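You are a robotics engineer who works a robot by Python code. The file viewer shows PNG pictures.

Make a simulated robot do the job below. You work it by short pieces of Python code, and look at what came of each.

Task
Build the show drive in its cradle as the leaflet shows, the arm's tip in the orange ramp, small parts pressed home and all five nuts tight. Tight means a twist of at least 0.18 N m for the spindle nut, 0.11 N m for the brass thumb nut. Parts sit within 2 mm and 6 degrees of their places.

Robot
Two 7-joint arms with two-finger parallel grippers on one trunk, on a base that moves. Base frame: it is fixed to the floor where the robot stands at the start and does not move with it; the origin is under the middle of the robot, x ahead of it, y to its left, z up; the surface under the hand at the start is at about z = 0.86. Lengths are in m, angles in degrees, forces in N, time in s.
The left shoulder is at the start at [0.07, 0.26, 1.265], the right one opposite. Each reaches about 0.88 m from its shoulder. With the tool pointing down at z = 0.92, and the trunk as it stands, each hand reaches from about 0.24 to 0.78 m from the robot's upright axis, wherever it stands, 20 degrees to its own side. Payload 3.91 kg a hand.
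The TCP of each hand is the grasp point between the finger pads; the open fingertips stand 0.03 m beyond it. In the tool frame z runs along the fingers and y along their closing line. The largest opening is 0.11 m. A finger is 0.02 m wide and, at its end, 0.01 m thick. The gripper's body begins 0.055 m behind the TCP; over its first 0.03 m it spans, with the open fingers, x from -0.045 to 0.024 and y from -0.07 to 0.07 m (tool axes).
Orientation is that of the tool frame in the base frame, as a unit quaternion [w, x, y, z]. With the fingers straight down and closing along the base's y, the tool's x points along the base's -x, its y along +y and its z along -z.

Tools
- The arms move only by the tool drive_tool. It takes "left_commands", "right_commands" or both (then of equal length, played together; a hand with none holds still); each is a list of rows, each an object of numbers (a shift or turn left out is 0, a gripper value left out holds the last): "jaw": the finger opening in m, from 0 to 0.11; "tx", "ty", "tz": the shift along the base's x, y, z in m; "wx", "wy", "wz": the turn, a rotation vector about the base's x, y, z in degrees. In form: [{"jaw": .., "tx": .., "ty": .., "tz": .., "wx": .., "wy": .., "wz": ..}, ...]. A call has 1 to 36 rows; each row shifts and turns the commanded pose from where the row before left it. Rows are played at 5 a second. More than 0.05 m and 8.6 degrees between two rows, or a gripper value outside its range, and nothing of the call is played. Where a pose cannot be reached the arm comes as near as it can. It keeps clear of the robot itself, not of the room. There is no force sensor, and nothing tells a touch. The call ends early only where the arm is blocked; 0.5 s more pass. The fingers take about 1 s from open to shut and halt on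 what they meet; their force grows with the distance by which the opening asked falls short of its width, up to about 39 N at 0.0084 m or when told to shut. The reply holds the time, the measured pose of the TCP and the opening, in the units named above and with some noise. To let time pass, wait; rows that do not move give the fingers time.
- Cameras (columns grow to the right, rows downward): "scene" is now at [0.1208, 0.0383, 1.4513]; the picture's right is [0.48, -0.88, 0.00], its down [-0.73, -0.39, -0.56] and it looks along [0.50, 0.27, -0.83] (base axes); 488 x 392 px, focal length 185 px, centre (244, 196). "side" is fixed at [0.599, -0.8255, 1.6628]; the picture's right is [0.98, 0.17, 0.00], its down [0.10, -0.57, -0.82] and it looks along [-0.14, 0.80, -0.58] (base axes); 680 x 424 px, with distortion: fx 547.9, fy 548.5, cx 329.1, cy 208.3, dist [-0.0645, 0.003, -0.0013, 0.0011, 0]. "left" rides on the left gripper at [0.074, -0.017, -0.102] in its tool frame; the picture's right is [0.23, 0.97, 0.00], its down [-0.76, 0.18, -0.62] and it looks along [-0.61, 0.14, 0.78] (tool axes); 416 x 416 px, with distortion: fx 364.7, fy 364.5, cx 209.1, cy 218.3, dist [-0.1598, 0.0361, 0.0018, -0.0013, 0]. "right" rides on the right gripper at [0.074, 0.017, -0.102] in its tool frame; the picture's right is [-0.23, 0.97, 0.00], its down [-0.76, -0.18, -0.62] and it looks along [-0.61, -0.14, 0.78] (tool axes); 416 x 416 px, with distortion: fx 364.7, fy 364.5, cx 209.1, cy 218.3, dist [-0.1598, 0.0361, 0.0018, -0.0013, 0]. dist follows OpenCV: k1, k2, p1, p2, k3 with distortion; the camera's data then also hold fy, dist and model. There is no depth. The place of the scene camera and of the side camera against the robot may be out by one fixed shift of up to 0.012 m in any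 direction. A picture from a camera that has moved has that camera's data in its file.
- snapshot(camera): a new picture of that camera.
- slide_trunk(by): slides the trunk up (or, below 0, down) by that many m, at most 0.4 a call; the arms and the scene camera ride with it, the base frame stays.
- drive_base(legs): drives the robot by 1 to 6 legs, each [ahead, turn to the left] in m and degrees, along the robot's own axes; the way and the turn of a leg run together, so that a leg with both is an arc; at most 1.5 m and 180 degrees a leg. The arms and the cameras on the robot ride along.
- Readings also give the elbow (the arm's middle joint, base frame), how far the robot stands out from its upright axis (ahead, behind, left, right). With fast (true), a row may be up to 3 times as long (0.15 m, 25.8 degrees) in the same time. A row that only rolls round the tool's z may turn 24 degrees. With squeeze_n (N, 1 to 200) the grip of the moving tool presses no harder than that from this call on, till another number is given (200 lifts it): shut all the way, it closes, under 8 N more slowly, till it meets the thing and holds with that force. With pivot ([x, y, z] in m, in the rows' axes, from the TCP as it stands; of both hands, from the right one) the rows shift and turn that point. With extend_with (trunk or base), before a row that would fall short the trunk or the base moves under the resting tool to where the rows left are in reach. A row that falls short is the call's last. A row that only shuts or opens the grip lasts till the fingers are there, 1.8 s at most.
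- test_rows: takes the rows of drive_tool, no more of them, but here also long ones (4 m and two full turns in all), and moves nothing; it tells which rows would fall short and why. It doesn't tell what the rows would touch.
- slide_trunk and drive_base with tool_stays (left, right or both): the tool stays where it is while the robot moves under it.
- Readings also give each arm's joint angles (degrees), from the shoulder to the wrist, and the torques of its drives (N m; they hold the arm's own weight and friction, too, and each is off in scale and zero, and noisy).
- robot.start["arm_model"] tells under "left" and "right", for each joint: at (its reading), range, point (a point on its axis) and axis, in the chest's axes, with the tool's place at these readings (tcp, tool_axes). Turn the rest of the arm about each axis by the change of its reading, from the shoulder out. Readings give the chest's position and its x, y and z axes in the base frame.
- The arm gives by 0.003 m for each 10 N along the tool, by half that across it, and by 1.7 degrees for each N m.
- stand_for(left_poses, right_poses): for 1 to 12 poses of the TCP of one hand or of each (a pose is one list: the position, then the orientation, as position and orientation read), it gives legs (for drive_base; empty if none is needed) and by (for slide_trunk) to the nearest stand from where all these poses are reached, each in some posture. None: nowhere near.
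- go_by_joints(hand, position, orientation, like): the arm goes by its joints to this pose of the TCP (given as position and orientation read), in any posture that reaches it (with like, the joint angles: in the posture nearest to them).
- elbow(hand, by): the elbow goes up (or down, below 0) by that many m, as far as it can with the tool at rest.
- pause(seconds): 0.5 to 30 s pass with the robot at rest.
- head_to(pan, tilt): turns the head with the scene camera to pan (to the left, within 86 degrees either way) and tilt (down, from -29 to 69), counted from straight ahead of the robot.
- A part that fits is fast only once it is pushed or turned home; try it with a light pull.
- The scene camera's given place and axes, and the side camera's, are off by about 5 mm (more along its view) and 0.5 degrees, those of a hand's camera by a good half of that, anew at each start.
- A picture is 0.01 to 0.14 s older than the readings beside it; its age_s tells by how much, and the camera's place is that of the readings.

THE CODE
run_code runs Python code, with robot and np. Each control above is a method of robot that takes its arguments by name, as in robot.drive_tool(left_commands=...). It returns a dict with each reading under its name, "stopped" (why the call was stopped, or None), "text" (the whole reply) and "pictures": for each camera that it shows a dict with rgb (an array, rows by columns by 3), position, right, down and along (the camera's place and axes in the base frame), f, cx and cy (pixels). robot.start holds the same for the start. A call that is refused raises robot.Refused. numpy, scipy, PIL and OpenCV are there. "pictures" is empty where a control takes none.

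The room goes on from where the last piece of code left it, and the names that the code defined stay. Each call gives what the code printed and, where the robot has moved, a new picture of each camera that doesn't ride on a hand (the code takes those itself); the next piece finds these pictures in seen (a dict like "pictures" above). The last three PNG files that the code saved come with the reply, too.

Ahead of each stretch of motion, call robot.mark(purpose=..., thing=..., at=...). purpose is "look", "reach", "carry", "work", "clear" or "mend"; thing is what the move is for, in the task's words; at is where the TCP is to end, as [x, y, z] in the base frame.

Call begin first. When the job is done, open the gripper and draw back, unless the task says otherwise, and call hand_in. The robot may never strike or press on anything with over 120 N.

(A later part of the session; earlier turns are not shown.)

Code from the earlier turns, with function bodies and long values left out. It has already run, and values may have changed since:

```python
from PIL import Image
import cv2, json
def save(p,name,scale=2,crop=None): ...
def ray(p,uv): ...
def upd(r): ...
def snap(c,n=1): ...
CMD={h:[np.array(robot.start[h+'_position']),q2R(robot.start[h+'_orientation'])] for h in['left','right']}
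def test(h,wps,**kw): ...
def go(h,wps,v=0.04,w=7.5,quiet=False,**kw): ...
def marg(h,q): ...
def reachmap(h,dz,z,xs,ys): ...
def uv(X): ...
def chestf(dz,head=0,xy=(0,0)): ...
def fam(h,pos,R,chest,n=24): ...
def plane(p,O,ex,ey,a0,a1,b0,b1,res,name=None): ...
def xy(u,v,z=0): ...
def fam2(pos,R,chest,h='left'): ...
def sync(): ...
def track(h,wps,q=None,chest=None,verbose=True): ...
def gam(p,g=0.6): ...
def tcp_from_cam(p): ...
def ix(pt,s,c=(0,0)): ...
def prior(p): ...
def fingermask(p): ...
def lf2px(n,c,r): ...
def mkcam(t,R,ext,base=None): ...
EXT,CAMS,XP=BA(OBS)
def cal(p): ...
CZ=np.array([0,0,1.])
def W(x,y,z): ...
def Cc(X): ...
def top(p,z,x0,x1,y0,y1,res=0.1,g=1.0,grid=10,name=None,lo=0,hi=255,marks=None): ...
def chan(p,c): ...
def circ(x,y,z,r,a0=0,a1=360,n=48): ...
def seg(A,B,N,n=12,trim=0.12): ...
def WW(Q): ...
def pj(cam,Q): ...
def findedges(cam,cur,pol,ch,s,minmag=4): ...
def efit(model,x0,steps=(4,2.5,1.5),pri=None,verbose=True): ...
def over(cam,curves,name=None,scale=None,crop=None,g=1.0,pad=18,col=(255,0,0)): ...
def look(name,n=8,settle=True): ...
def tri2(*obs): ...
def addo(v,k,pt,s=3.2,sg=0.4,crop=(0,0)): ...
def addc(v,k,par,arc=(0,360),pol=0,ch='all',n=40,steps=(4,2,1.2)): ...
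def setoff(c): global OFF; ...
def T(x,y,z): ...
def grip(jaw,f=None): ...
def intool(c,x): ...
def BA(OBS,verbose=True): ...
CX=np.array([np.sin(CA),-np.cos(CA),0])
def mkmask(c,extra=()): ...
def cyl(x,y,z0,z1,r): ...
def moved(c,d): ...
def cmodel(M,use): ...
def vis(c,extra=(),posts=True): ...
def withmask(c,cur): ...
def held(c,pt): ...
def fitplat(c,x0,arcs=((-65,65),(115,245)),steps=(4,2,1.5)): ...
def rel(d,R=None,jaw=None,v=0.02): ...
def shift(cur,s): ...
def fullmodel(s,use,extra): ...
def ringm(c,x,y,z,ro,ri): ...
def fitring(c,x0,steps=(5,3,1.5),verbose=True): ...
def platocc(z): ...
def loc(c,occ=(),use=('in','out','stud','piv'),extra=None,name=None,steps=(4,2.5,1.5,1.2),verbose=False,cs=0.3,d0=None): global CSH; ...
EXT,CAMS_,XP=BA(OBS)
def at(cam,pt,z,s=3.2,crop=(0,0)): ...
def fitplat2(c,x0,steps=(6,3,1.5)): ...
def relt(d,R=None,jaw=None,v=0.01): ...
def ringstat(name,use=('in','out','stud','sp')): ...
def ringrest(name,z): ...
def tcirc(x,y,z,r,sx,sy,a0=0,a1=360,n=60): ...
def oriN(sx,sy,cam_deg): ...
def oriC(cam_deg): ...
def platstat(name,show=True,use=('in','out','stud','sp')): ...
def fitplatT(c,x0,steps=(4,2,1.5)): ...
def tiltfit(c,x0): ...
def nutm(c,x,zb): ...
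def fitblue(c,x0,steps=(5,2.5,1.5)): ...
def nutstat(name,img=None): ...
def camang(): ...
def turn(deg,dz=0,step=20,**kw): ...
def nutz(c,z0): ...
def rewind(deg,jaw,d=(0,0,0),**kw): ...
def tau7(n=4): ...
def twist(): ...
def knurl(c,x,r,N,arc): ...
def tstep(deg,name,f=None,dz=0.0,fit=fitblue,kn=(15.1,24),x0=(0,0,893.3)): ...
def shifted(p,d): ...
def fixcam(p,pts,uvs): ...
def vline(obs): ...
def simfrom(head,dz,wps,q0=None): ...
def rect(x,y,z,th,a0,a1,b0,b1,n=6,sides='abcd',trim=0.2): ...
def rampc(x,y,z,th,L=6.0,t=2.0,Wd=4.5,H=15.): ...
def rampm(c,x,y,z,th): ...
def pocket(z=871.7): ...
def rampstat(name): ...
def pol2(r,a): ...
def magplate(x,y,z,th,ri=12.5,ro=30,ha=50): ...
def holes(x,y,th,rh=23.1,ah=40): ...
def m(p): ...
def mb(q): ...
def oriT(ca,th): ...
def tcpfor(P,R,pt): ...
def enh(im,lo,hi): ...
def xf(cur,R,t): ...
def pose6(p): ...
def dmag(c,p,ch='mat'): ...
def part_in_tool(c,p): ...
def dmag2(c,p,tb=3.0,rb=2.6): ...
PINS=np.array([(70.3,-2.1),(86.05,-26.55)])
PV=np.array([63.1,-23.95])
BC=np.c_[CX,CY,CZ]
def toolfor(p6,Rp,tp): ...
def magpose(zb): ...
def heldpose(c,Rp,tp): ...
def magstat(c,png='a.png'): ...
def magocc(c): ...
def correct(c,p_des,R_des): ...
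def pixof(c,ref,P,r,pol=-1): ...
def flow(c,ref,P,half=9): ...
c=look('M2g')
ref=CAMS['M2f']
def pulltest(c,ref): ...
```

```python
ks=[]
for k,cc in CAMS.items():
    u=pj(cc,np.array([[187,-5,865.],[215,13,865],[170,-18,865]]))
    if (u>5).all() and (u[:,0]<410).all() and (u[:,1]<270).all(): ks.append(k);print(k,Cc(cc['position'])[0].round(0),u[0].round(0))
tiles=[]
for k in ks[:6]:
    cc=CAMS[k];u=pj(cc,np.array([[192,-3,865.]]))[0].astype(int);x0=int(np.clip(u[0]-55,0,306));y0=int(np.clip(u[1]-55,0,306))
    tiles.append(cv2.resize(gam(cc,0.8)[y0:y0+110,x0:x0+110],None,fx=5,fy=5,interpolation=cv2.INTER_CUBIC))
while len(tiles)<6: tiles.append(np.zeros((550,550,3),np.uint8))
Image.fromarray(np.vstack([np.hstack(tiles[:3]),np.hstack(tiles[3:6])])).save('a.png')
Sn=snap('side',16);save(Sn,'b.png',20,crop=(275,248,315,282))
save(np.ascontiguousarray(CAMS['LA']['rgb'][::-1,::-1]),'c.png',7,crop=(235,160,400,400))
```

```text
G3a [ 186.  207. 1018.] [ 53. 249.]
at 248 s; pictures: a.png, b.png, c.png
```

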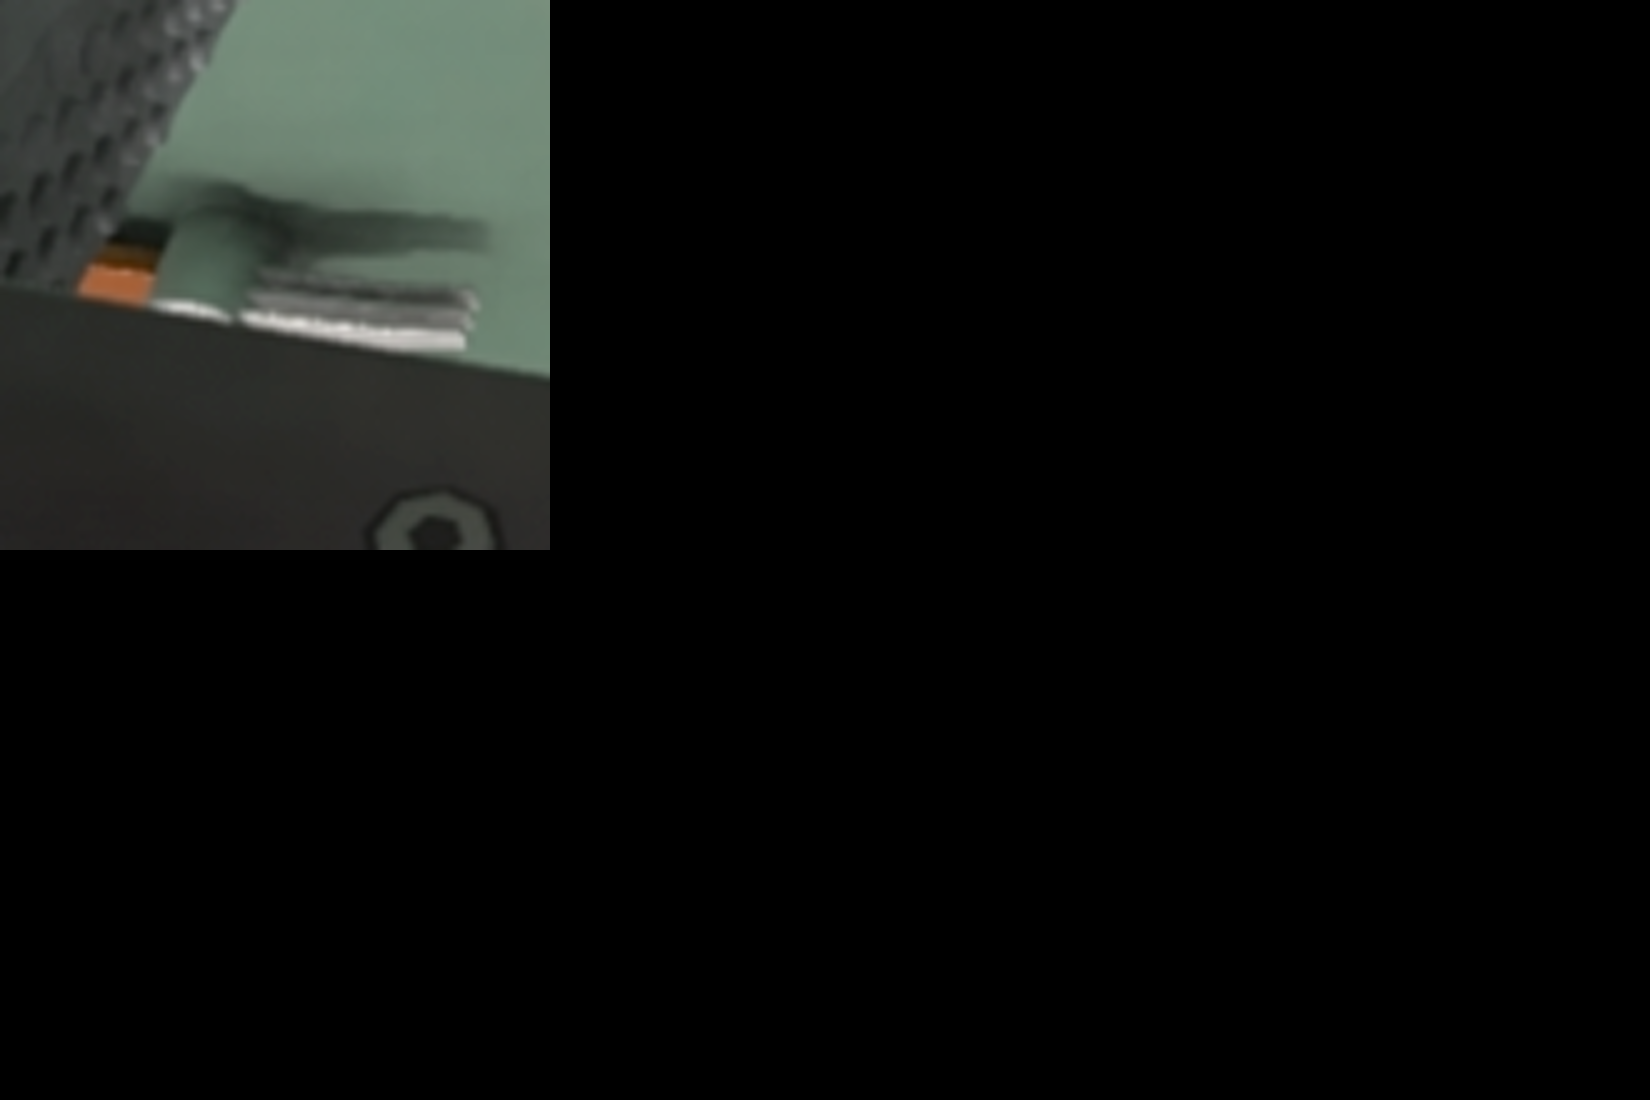

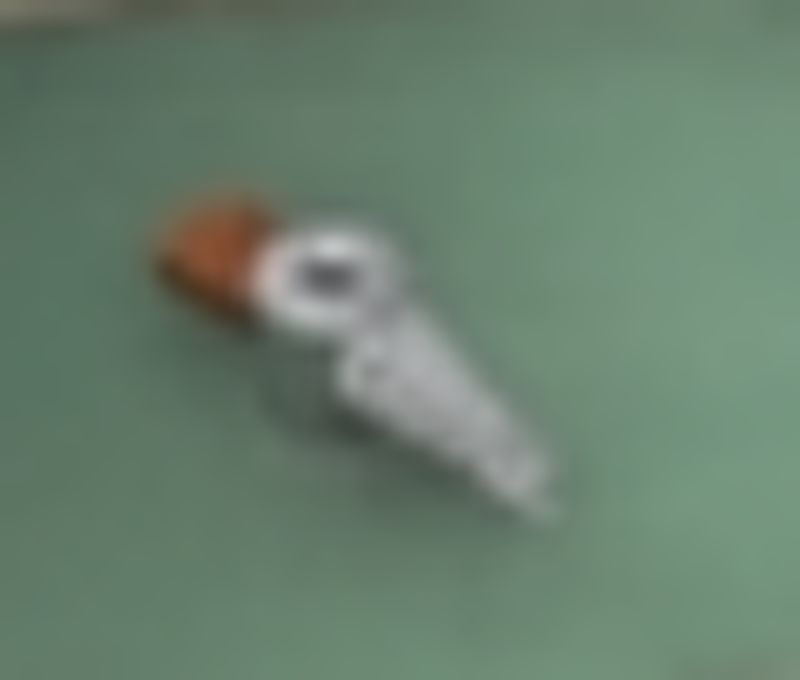

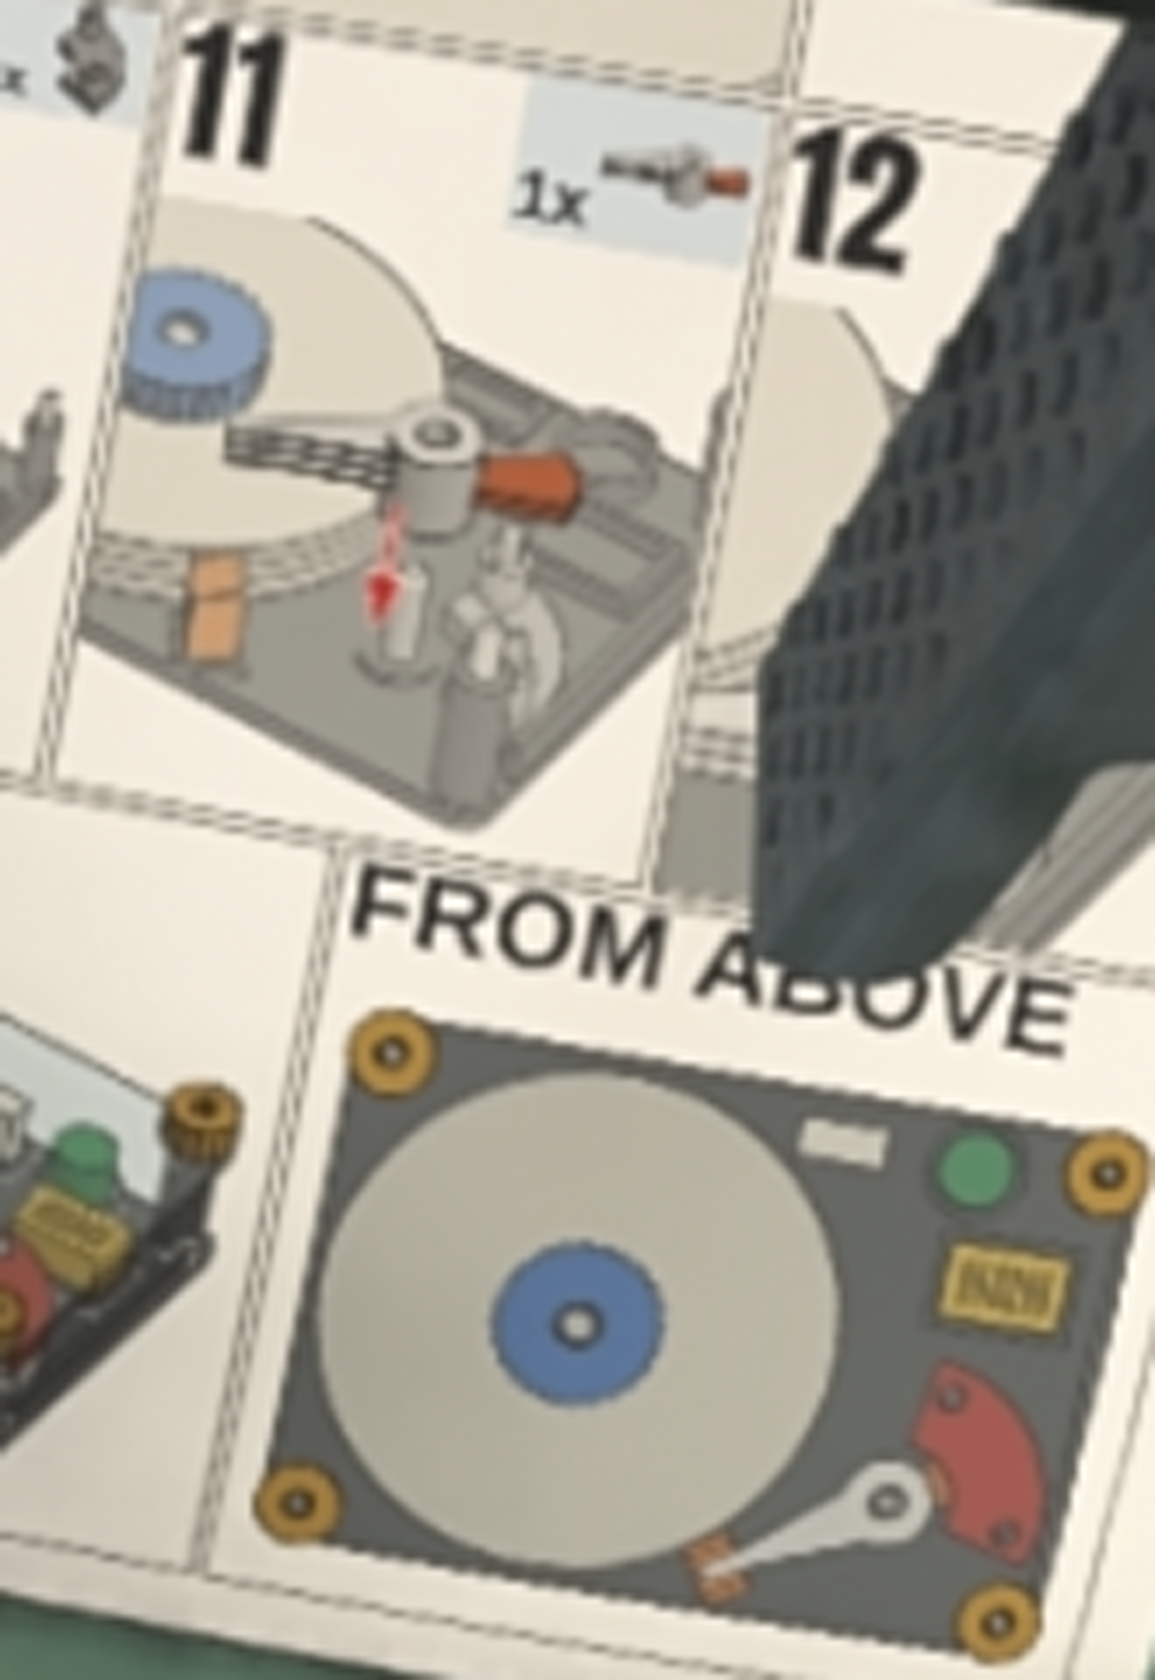

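```python
tcam=mkcam(np.zeros(3),np.eye(3),EXT);cc=CAMS['M2d']
def onx(px,xv):
    d=ray(tcam,ix(px,3))[0];o=tcam['position'];return (o+d*(xv*1e-3-o[0])/d[0])*1e3
for px in [(603,432),(563,420),(535,424),(520,445),(510,485),(505,522),(477,525),(670,447),(712,452),(735,468),(747,505),(752,565),(795,585)]: print(px,onx(px,10).round(1))
p0=CMD['left'][0]+[0,0,-0.002];up=p0+[0,0,0.022]
wps=[(up,None,None,0.011),(up+(0.012*CX+0.025*CZ),None,None,0.025),(W(150,-5,948),oriT(20,3),0.028,0.04),(W(184,-7,925),oriC(33),None,0.02)]
track('left',wps);r=test('left',wps)
if 'every row' in r['text']:
    go('left',[(p0,None,None,0.003)],quiet=True)
    robot.mark(purpose="clear",thing="lower magnet",at=list(map(float,wps[1][0])))
    grip(0.011,200)
    go('left',wps[:2],quiet=True)
    robot.mark(purpose="reach",thing="actuator arm",at=list(map(float,W(184,-7,898))))
    go('left',wps[2:],w=8.4)
    c=look('A1a');save(c,'a.png',3)
```

```text
(603, 432) [10.  -4.6 28.7]
(563, 420) [ 10.  -10.1  29.9]
(535, 424) [ 10.  -13.7  27.1]
(520, 445) [ 10.  -15.2  20.5]
(510, 485) [ 10.  -15.6  10.2]
(505, 522) [ 10.  -15.4   1.9]
(477, 525) [ 10.  -18.4   0.2]
(670, 447) [10.   4.6 28.4]
(712, 452) [10.  10.5 29.6]
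(735, 468) [10.  13.5 26.3]
(747, 505) [10.  14.2 16.9]
(752, 565) [10.  13.5  3. ]
(795, 585) [10.  18.5  0.5]
[0.371 0.046 0.929] True [  72.   68. -124.  125.  -39.  -22. -147.] max elbow v 0.293
[0.371 0.034 0.954] True [  76.   68. -123.  130.  -44.  -22. -141.] max elbow v 0.29
[ 0.364 -0.04   0.95 ] True [  77.   42. -126.  134.  -58.  -38.  -56.] max elbow v 0.28
[ 0.362 -0.074  0.927] True [  75.   32. -126.  128.  -60.  -36.  -37.] max elbow v 0.113
every row is in reach
left t=248.7 pos [0.335  0.164  0.9084] err mm [-1.   0.2  1. ] rot err [0.05 0.22 0.1 ] gap 0.0109 q [68.4, 66.1, -124.3, 121.9, -35.7, -21.8, -148.9] tau [11.13, 5.62, 3.02, 2.88, 0.47, 0.2, -0.05]
left t=252.7 pos [0.3675 0.0488 0.9269] err mm [1.4 1.2 0.1] rot err [-0.25  0.33  0.07] gap 0.0277 q [75.5, 32.5, -125.6, 127.4, -59.9, -35.0, -37.7] tau [17.11, 3.04, 3.14, 3.34, 0.19, -0.16, -0.11]
A1a tcp(chassis mm) [183.6  -6.  925.5] vs cmd [0.8 0.7 0.5] rot [-0.23  0.38  0.02] gap 0.0277 elbow v 0.086
at 253 s; pictures: scene, side, a.png
```

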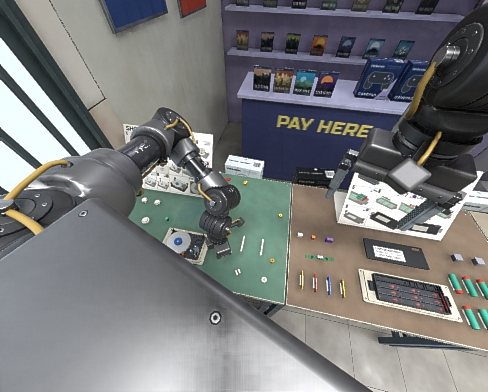

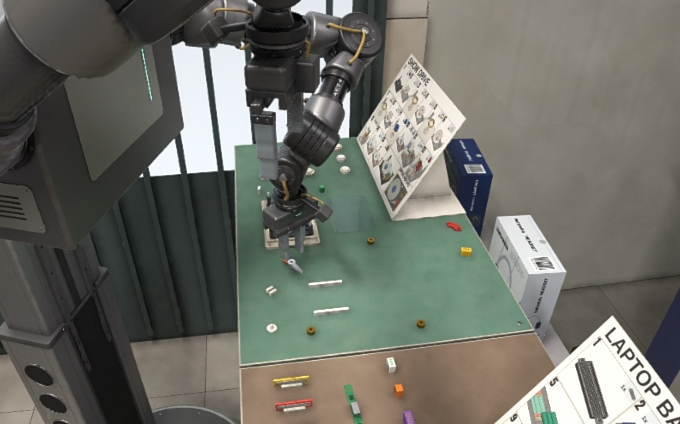

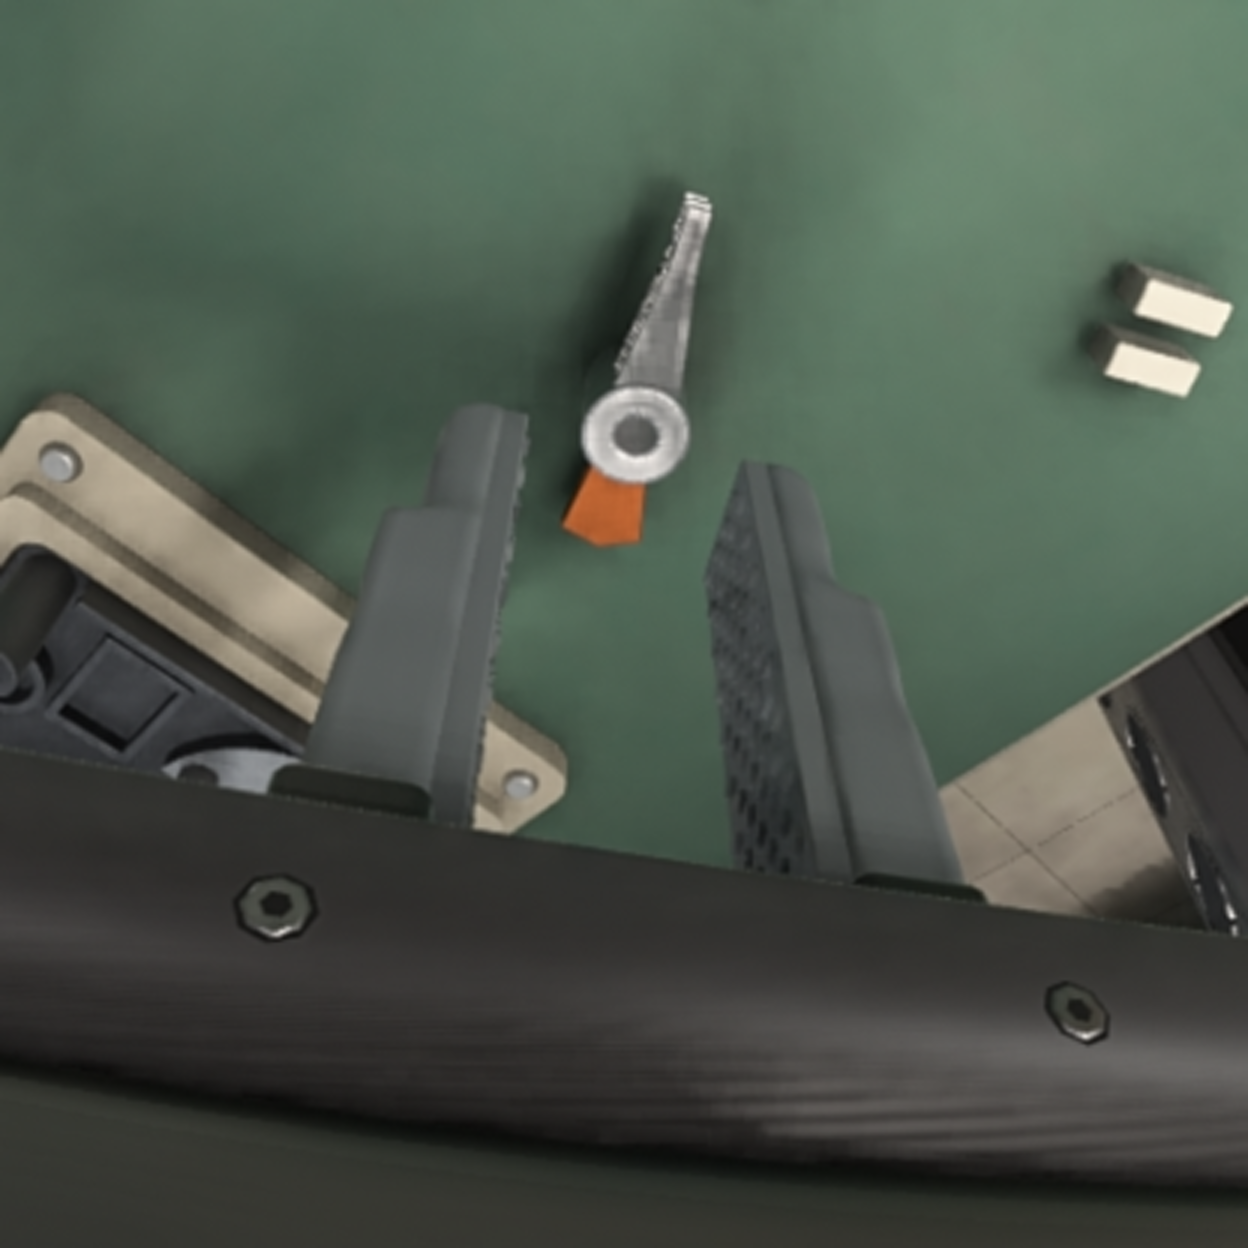

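```python
c=CAMS['A1a'];save(c,'a.png',8,crop=(170,55,260,190))
g=CAMS['G3a'];save(g,'b.png',12,crop=(5,220,110,275))
for z in(871,873,875,877):
    x0=at(c,(636,435),z,3)
    q=efit(lambda q:[(c,circ(q[0],q[1],z,q[2],n=36),-1,'b'),(c,circ(q[0],q[1],z,q[3],n=20),1,'b')],[x0[0],x0[1],8,3.3],steps=(2,1.5),verbose=False);print(z,q.round(2))
Image.fromarray(np.hstack([top(c,874,165,225,-30,25,res=0.08,grid=5),top(g,874,165,225,-30,25,res=0.08,grid=5)])).save('c.png')
```

```text
871 [183.39 -10.05   8.48   3.62]
873 [184.07  -9.28   8.37   3.57]
875 [184.76  -8.52   8.27   3.53]
877 [185.46  -7.76   8.15   3.48]
at 253 s; pictures: a.png, b.png, c.png
```

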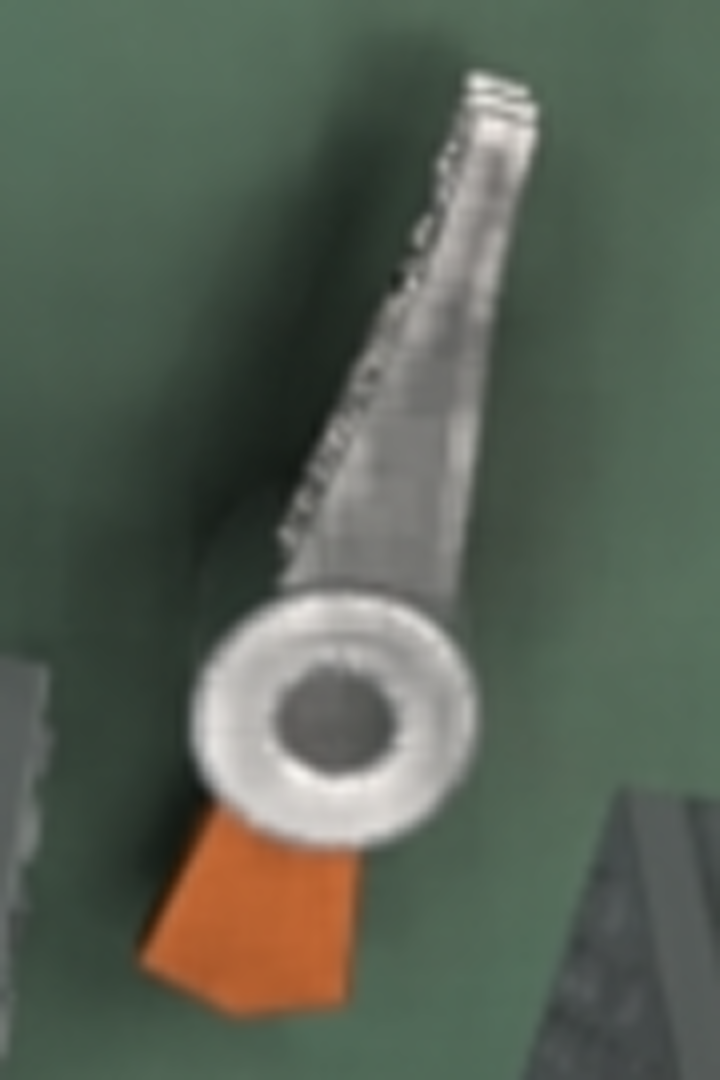

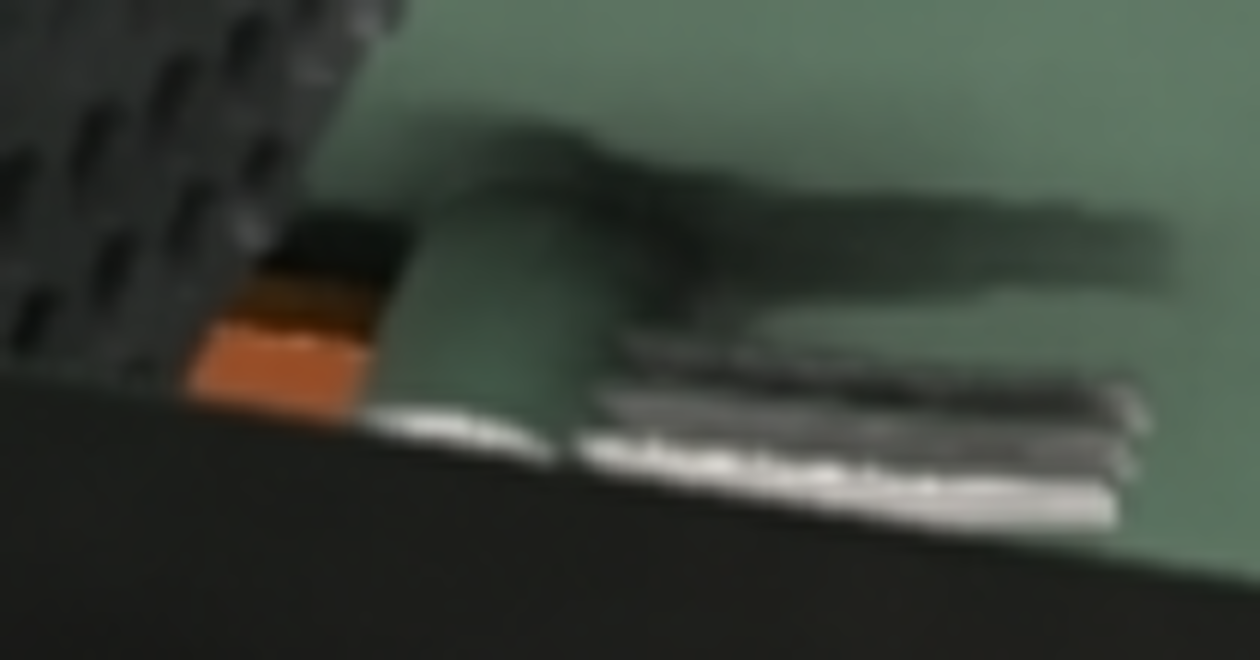

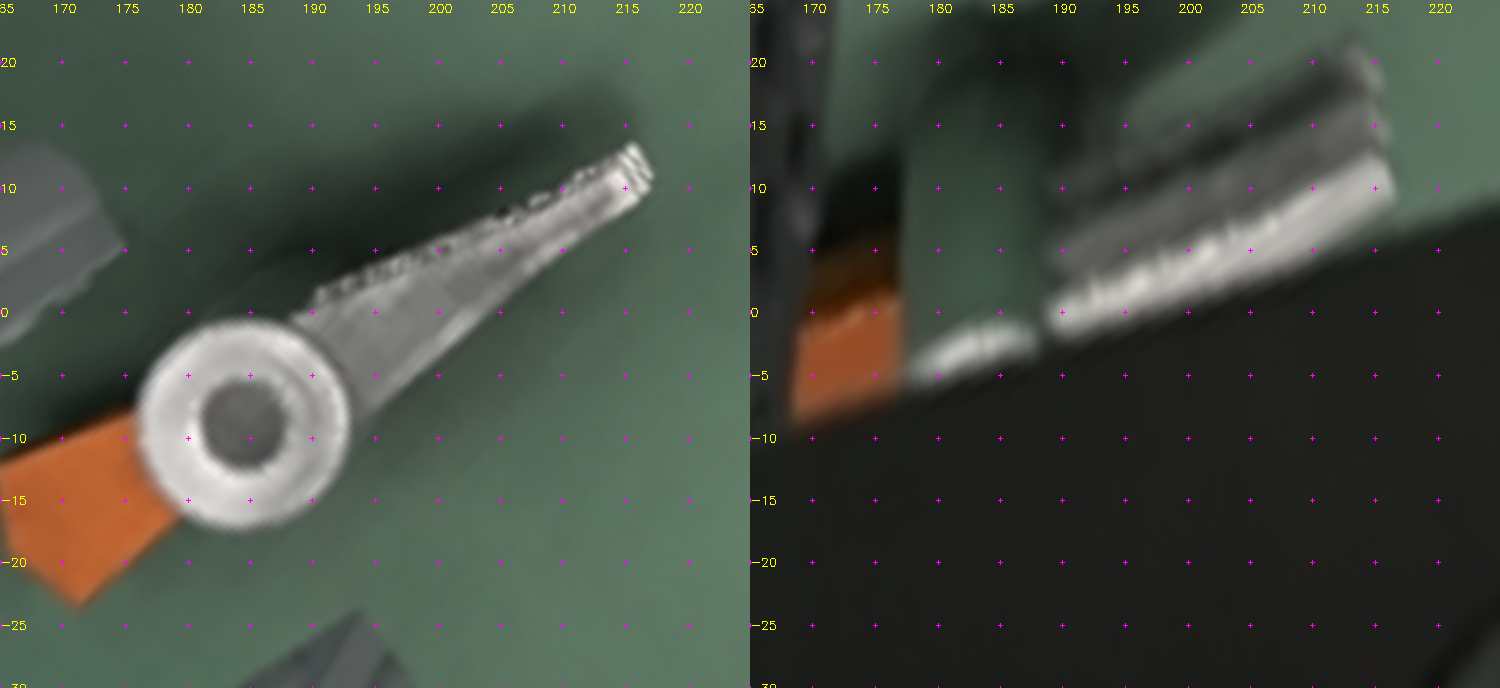

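```python
def fingerpts(gap,th=11.0):
    X,Y,Z=np.meshgrid(np.linspace(-10,10,21),np.linspace(0,th,7),np.r_[np.linspace(30,22,9),np.linspace(20,2,7)],indexing='ij');Q=np.c_[X.ravel(),Y.ravel(),Z.ravel()]
    X,Y,Z=np.meshgrid(np.linspace(-10,10,11),np.linspace(0,16,5),np.linspace(1,-20,6),indexing='ij');Q=np.vstack([Q,np.c_[X.ravel(),Y.ravel(),Z.ravel()]])
    return np.vstack([Q*[1,s,1]+[0,s*gap/2,0] for s in(-1,1)])
def cyld(Q,x,y,r,zt):
    dr=np.hypot(Q[:,0]-x,Q[:,1]-y)-r;dz=Q[:,2]-zt
    return np.where((dr>0)&(dz>0),np.hypot(dr,dz),np.maximum(dr,dz)).min()
OBS={'platter':(0,0,47.5,885.4),'pinA':(*PINS[0],1.9,891.2),'pinB':(*PINS[1],1.9,891.2),'bossA':(*PINS[0],4.1,881.3),'bossB':(*PINS[1],4.1,881.3),'post':(89,-44,5.2,897),'stud':(89,-44,2.5,908.8),'post2':(89,44,5.2,897),'stud2':(89,44,2.5,908.8),'ramp':(35,-41.8,7.5,884.3)}
def clear(tcp,R,gap,obs=OBS):
    Q=fingerpts(gap)@(BC.T@R).T+Cc(tcp)[0];return {k:round(float(cyld(Q,*v)),1) for k,v in obs.items()}
res=[]
for d in(4,5,6,8):
    best=[]
    for dphi in range(-25,26,5):
        for x0 in(-4,-2,0,2,3,4,5,6,7):
            for tl in(0,8,15):
                R=oriT(212.5+dphi,tl);tp=tcpfor((PV[0],PV[1],886.7-d),R,(x0,0,30));cl=clear(tp,R,19.5);best.append((min(cl.values()),dphi,x0,tl,cl))
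    for tl in(0,8,15): b=max([e for e in best if e[3]==tl],key=lambda e:e[0]);print(d,b)
```

```text
4 (1.0, 0, 5, 0, {'platter': 1.1, 'pinA': 1.0, 'pinB': 1.1, 'bossA': 1.4, 'bossB': 1.4, 'post': 4.9, 'stud': 3.9, 'post2': 43.7, 'stud2': 44.4, 'ramp': 22.4})
4 (0.0, -15, 0, 8, {'platter': 0.5, 'pinA': 0.3, 'pinB': 7.9, 'bossA': 0.0, 'bossB': 7.0, 'post': 3.8, 'stud': 2.7, 'post2': 41.1, 'stud2': 41.6, 'ramp': 14.8})
4 (0.5, -20, -4, 15, {'platter': 0.5, 'pinA': 1.6, 'pinB': 11.3, 'bossA': 1.9, 'bossB': 11.7, 'post': 6.5, 'stud': 5.2, 'post2': 40.7, 'stud2': 41.1, 'ramp': 10.5})
5 (0.4, -15, 0, 0, {'platter': 0.4, 'pinA': 1.5, 'pinB': 9.2, 'bossA': 0.4, 'bossB': 7.0, 'post': 5.4, 'stud': 6.5, 'post2': 44.0, 'stud2': 44.6, 'ramp': 14.7})
5 (-0.1, -5, 2, 8, {'platter': -0.1, 'pinA': 1.4, 'pinB': 4.0, 'bossA': 0.4, 'bossB': 3.0, 'post': 3.8, 'stud': 1.5, 'post2': 41.1, 'stud2': 41.8, 'ramp': 18.7})
5 (0.0, -5, 2, 15, {'platter': 0.0, 'pinA': -0.0, 'pinB': 2.3, 'bossA': 0.2, 'bossB': 2.7, 'post': 3.8, 'stud': 1.5, 'post2': 37.9, 'stud2': 38.0, 'ramp': 18.9})
6 (-0.2, -20, -2, 0, {'platter': -0.2, 'pinA': 2.0, 'pinB': 12.1, 'bossA': -0.2, 'bossB': 9.9, 'post': 8.5, 'stud': 10.5, 'post2': 44.1, 'stud2': 44.9, 'ramp': 11.8})
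6 (-0.1, -5, 2, 8, {'platter': -0.1, 'pinA': 1.2, 'pinB': 3.7, 'bossA': 0.3, 'bossB': 2.9, 'post': 3.8, 'stud': 1.5, 'post2': 40.8, 'stud2': 41.7, 'ramp': 18.7})
6 (-0.2, -5, 2, 15, {'platter': 0.0, 'pinA': -0.2, 'pinB': 2.3, 'bossA': 0.1, 'bossB': 2.5, 'post': 3.8, 'stud': 1.5, 'post2': 37.7, 'stud2': 37.7, 'ramp': 18.9})
8 (-0.2, -20, -2, 0, {'platter': -0.2, 'pinA': 2.0, 'pinB': 12.1, 'bossA': -0.2, 'bossB': 9.9, 'post': 8.5, 'stud': 10.5, 'post2': 43.5, 'stud2': 44.9, 'ramp': 11.8})
8 (-0.1, -5, 2, 8, {'platter': -0.1, 'pinA': 1.0, 'pinB': 3.6, 'bossA': 0.0, 'bossB': 2.6, 'post': 3.8, 'stud': 1.5, 'post2': 40.3, 'stud2': 41.4, 'ramp': 18.7})
8 (-0.4, -5, 2, 15, {'platter': 0.0, 'pinA': -0.2, 'pinB': 1.6, 'bossA': -0.4, 'bossB': 1.9, 'post': 3.8, 'stud': 1.5, 'post2': 37.2, 'stud2': 37.3, 'ramp': 18.9})
at 253 s; pictures: none, as the robot has not moved
```

```python
def comb(x,y,z,th,L=36.4,w0=5.2,w1=1.75):
    e=np.r_[pol2(1,th),0];n=np.r_[pol2(1,th+90),0];o=np.array([x,y,z]);hw=lambda a:w0+(w1-w0)*(a-7)/(L-7)
    return [seg(o+e*12+n*s*hw(12),o+e*34+n*s*hw(34),n*s,14,0) for s in(1,-1)]
def armm(c,x,y,z,th,ro=8.3,ri=3.55):
    cb=comb(x,y,z,th)
    return [(c,circ(x,y,z,ro,th+45,th+315,36),-1,'b'),(c,circ(x,y,z,ri,n=20),1,'b'),(c,cb[1],1,'mat')]
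c=CAMS['A1a'];mkmask(c)
q=efit(lambda q:armm(c,q[0],q[1],874.3,q[2]),[184.5,-8.8,32],steps=(2,1.5));over(c,[e[1] for e in armm(c,q[0],q[1],874.3,q[2])]+comb(q[0],q[1],874.3,q[2]),'b.png',pad=20)
RA=oriC(q[2]);pd,Rd=correct(c,tcpfor((q[0],q[1],874.3),RA,(4.3,0,25.5)),RA)
go('left',[(pd+[0,0,0.008],Rd,None,0.01),(pd,Rd,None,0.004)])
c=look('A1b');mkmask(c)
q=efit(lambda q:armm(c,*q),[q[0],q[1],874.3,q[2]],steps=(4,2,1.5),pri=lambda y:(y[2]-874.3)/1.0);print('hub top in tool',intool(c,q),'angle',q[3]-camang())
over(c,[e[1] for e in armm(c,*q)]+comb(*q),'a.png',pad=30)
```

```text
fit [184.52  -8.76  32.77] sd [0.03 0.03 0.18] n [36, 20, 5] med px [0.19, 0.21, 0.5]
b.png crop (173, 53, 254, 180) scale 7.874
left t=254.3 pos [0.3615 0.0475 0.9008] err mm [ 1.1 -1.  -0.3] rot err [-0.26  0.27  0.22] gap 0.0277 q [71.4, 32.4, -125.9, 123.9, -57.5, -37.7, -41.5] tau [16.12, 3.37, 2.94, 3.0, 0.21, 0.01, -0.11]
A1b tcp(chassis mm) [182.4 -10.2 899. ] vs cmd [ 2.1 -0.4 -0.3] rot [-0.24  0.29  0.14] gap 0.0277 elbow v 0.088
fit [186.42  -6.86 877.27  32.91] sd [0.16 0.17 0.37 0.17] n [36, 20, 5] med px [0.19, 0.3, 0.53]
hub top in tool [ 5.18 -0.64 21.74] angle 0.15983605416028723
a.png crop (156, 49, 265, 212) scale 6.135
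at 255 s; pictures: scene, side, b.png, a.png
```

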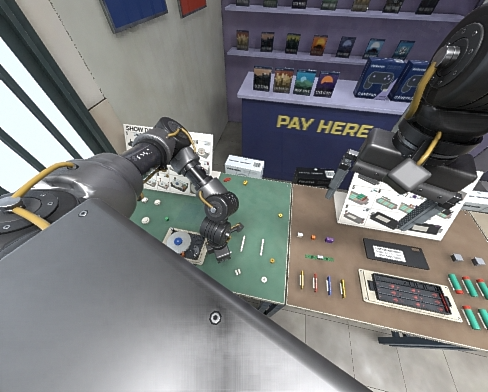

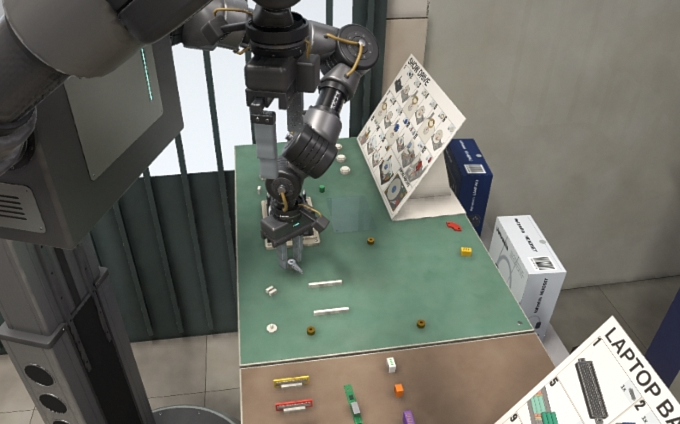

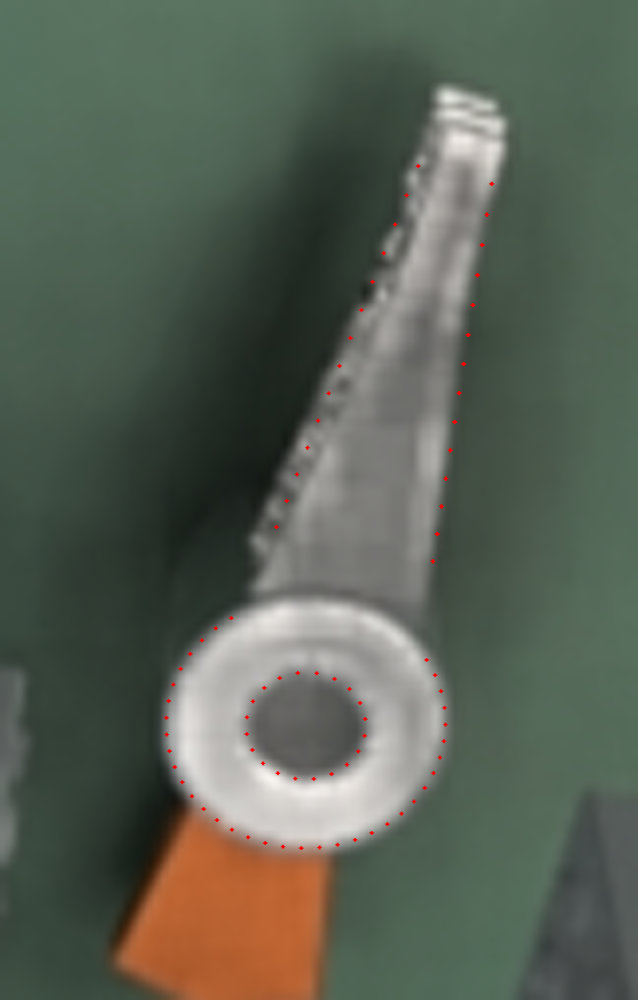

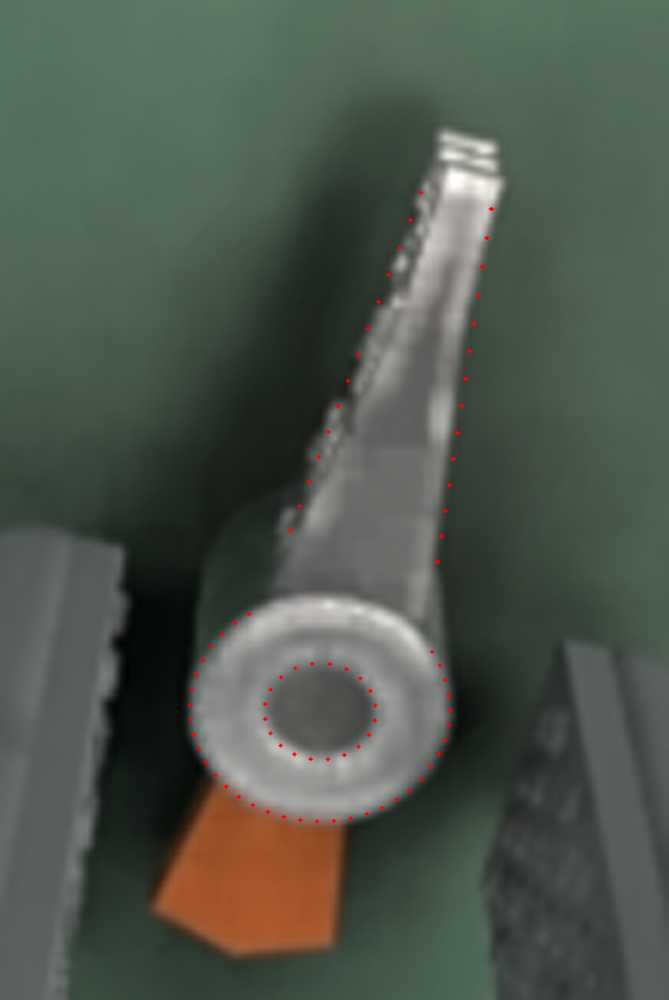

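```python
c=CAMS['A1b'];ims=[]
for zt in(874.3,877.3):
    q=efit(lambda q:[(c,circ(q[0],q[1],zt,q[2],75,345,36),-1,'b'),(c,circ(q[0],q[1],zt,q[3],n=20),1,'b')],[185.5,-7.7,8.4,3.5],steps=(3,1.5))
    cc=dict(c);cc['rgb']=enh(c['rgb'],10,90)
    ims.append(over(cc,[circ(q[0],q[1],858.3,q[2],n=30),circ(q[0],q[1],zt,q[2],n=30)],None,crop=(175,110,245,195),scale=9))
Image.fromarray(np.hstack(ims)).save('a.png')
g=CAMS['G3a'];ims=[]
for zt,xy_ in((874.3,(184.9,-8.4)),(877.3,(186,-7.3))):
    ims.append(over(g,[circ(*xy_,858.3,8.3,n=40),circ(*xy_,zt,8.3,n=40)]+comb(*xy_,zt,32.3),None,crop=(5,220,110,275),scale=10,g=0.7))
Image.fromarray(np.vstack(ims)).save('b.png')
```

```text
fit [185.29  -8.06   8.54   3.48] sd [0.03 0.03 0.03 0.03] n [36, 20] med px [0.17, 0.16]
fit [186.49  -6.82   8.34   3.4 ] sd [0.03 0.03 0.03 0.03] n [36, 20] med px [0.13, 0.16]
at 255 s; pictures: a.png, b.png
```

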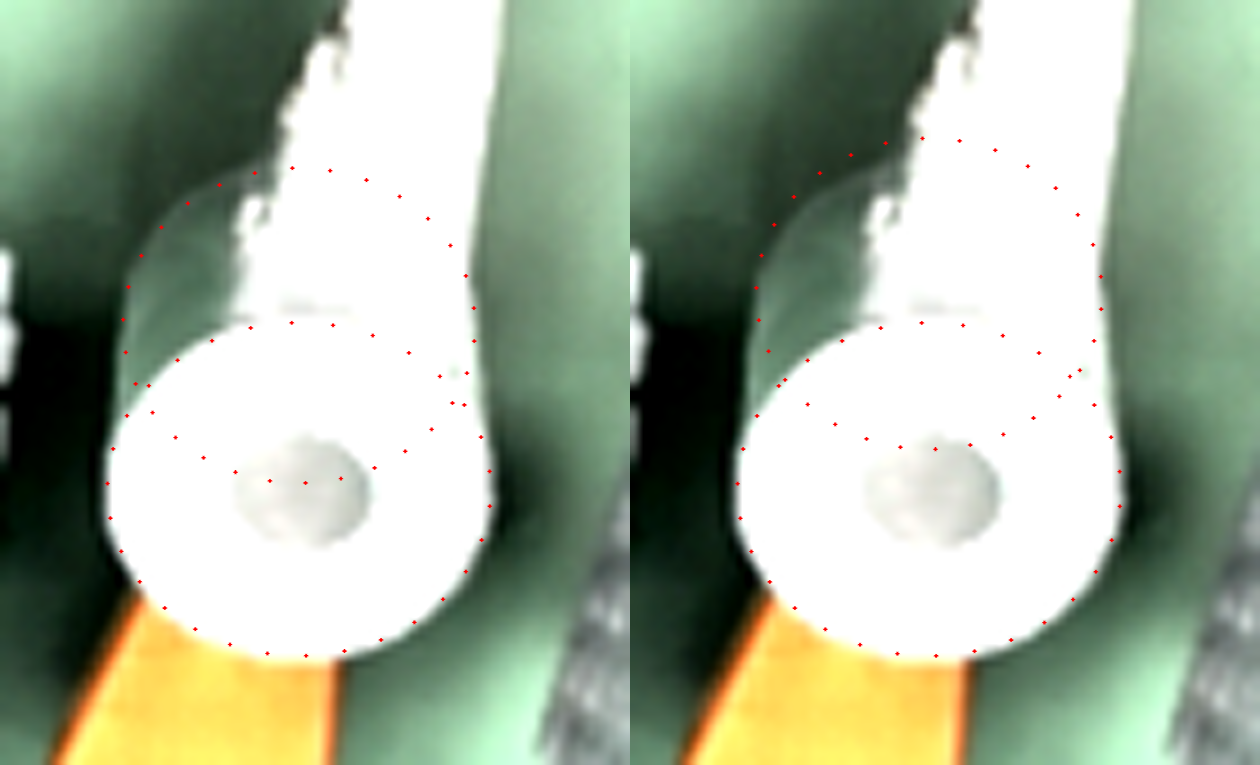

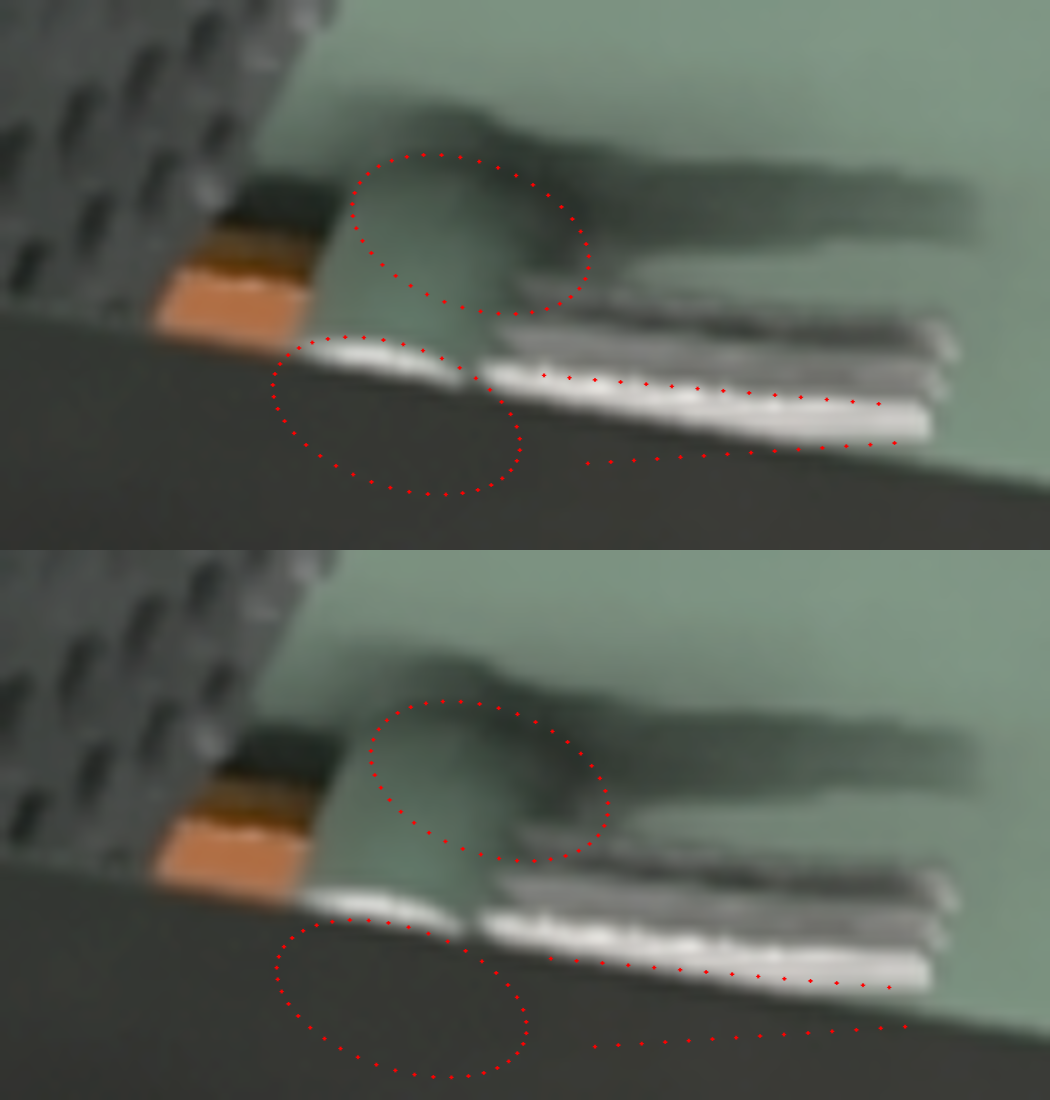

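```python
go('left',[relt((-1.0,0,-0.7),jaw=0.021)],quiet=True)
grip(0.0,20)
c=look('A1c');mkmask(c)
def armm(c,x,y,z,th,ro=8.53,ri=3.5):
    cb=comb(x,y,z-0.3,th,w0=4.9,w1=1.65)
    return [(c,circ(x,y,z,ro,th+135,th+225,16),-1,'b'),(c,circ(x,y,z,ri,n=24),1,'b'),(c,cb[1],1,'mat')]
over(c,[e[1] for e in armm(c,185.2,-8.1,874.3,32.5)],'a.png',pad=30)
```

```text
left t=256.2 pos [0.3607 0.0478 0.9012] err mm [ 1.1 -1.3 -0.6] rot err [-0.26  0.27  0.22] gap 0.0161 q [71.3, 32.5, -125.8, 123.9, -57.4, -37.8, -41.6] tau [16.21, 3.45, 2.92, 3.05, 0.12, -0.07, -0.07]
A1c tcp(chassis mm) [181.7 -12.5 899.3] vs cmd [ 0.5 -1.1 -0.7] rot [-0.23  0.29  0.1 ] gap 0.0161 elbow v 0.092
a.png crop (157, 48, 262, 207) scale 6.289
at 257 s; pictures: scene, side, a.png
```

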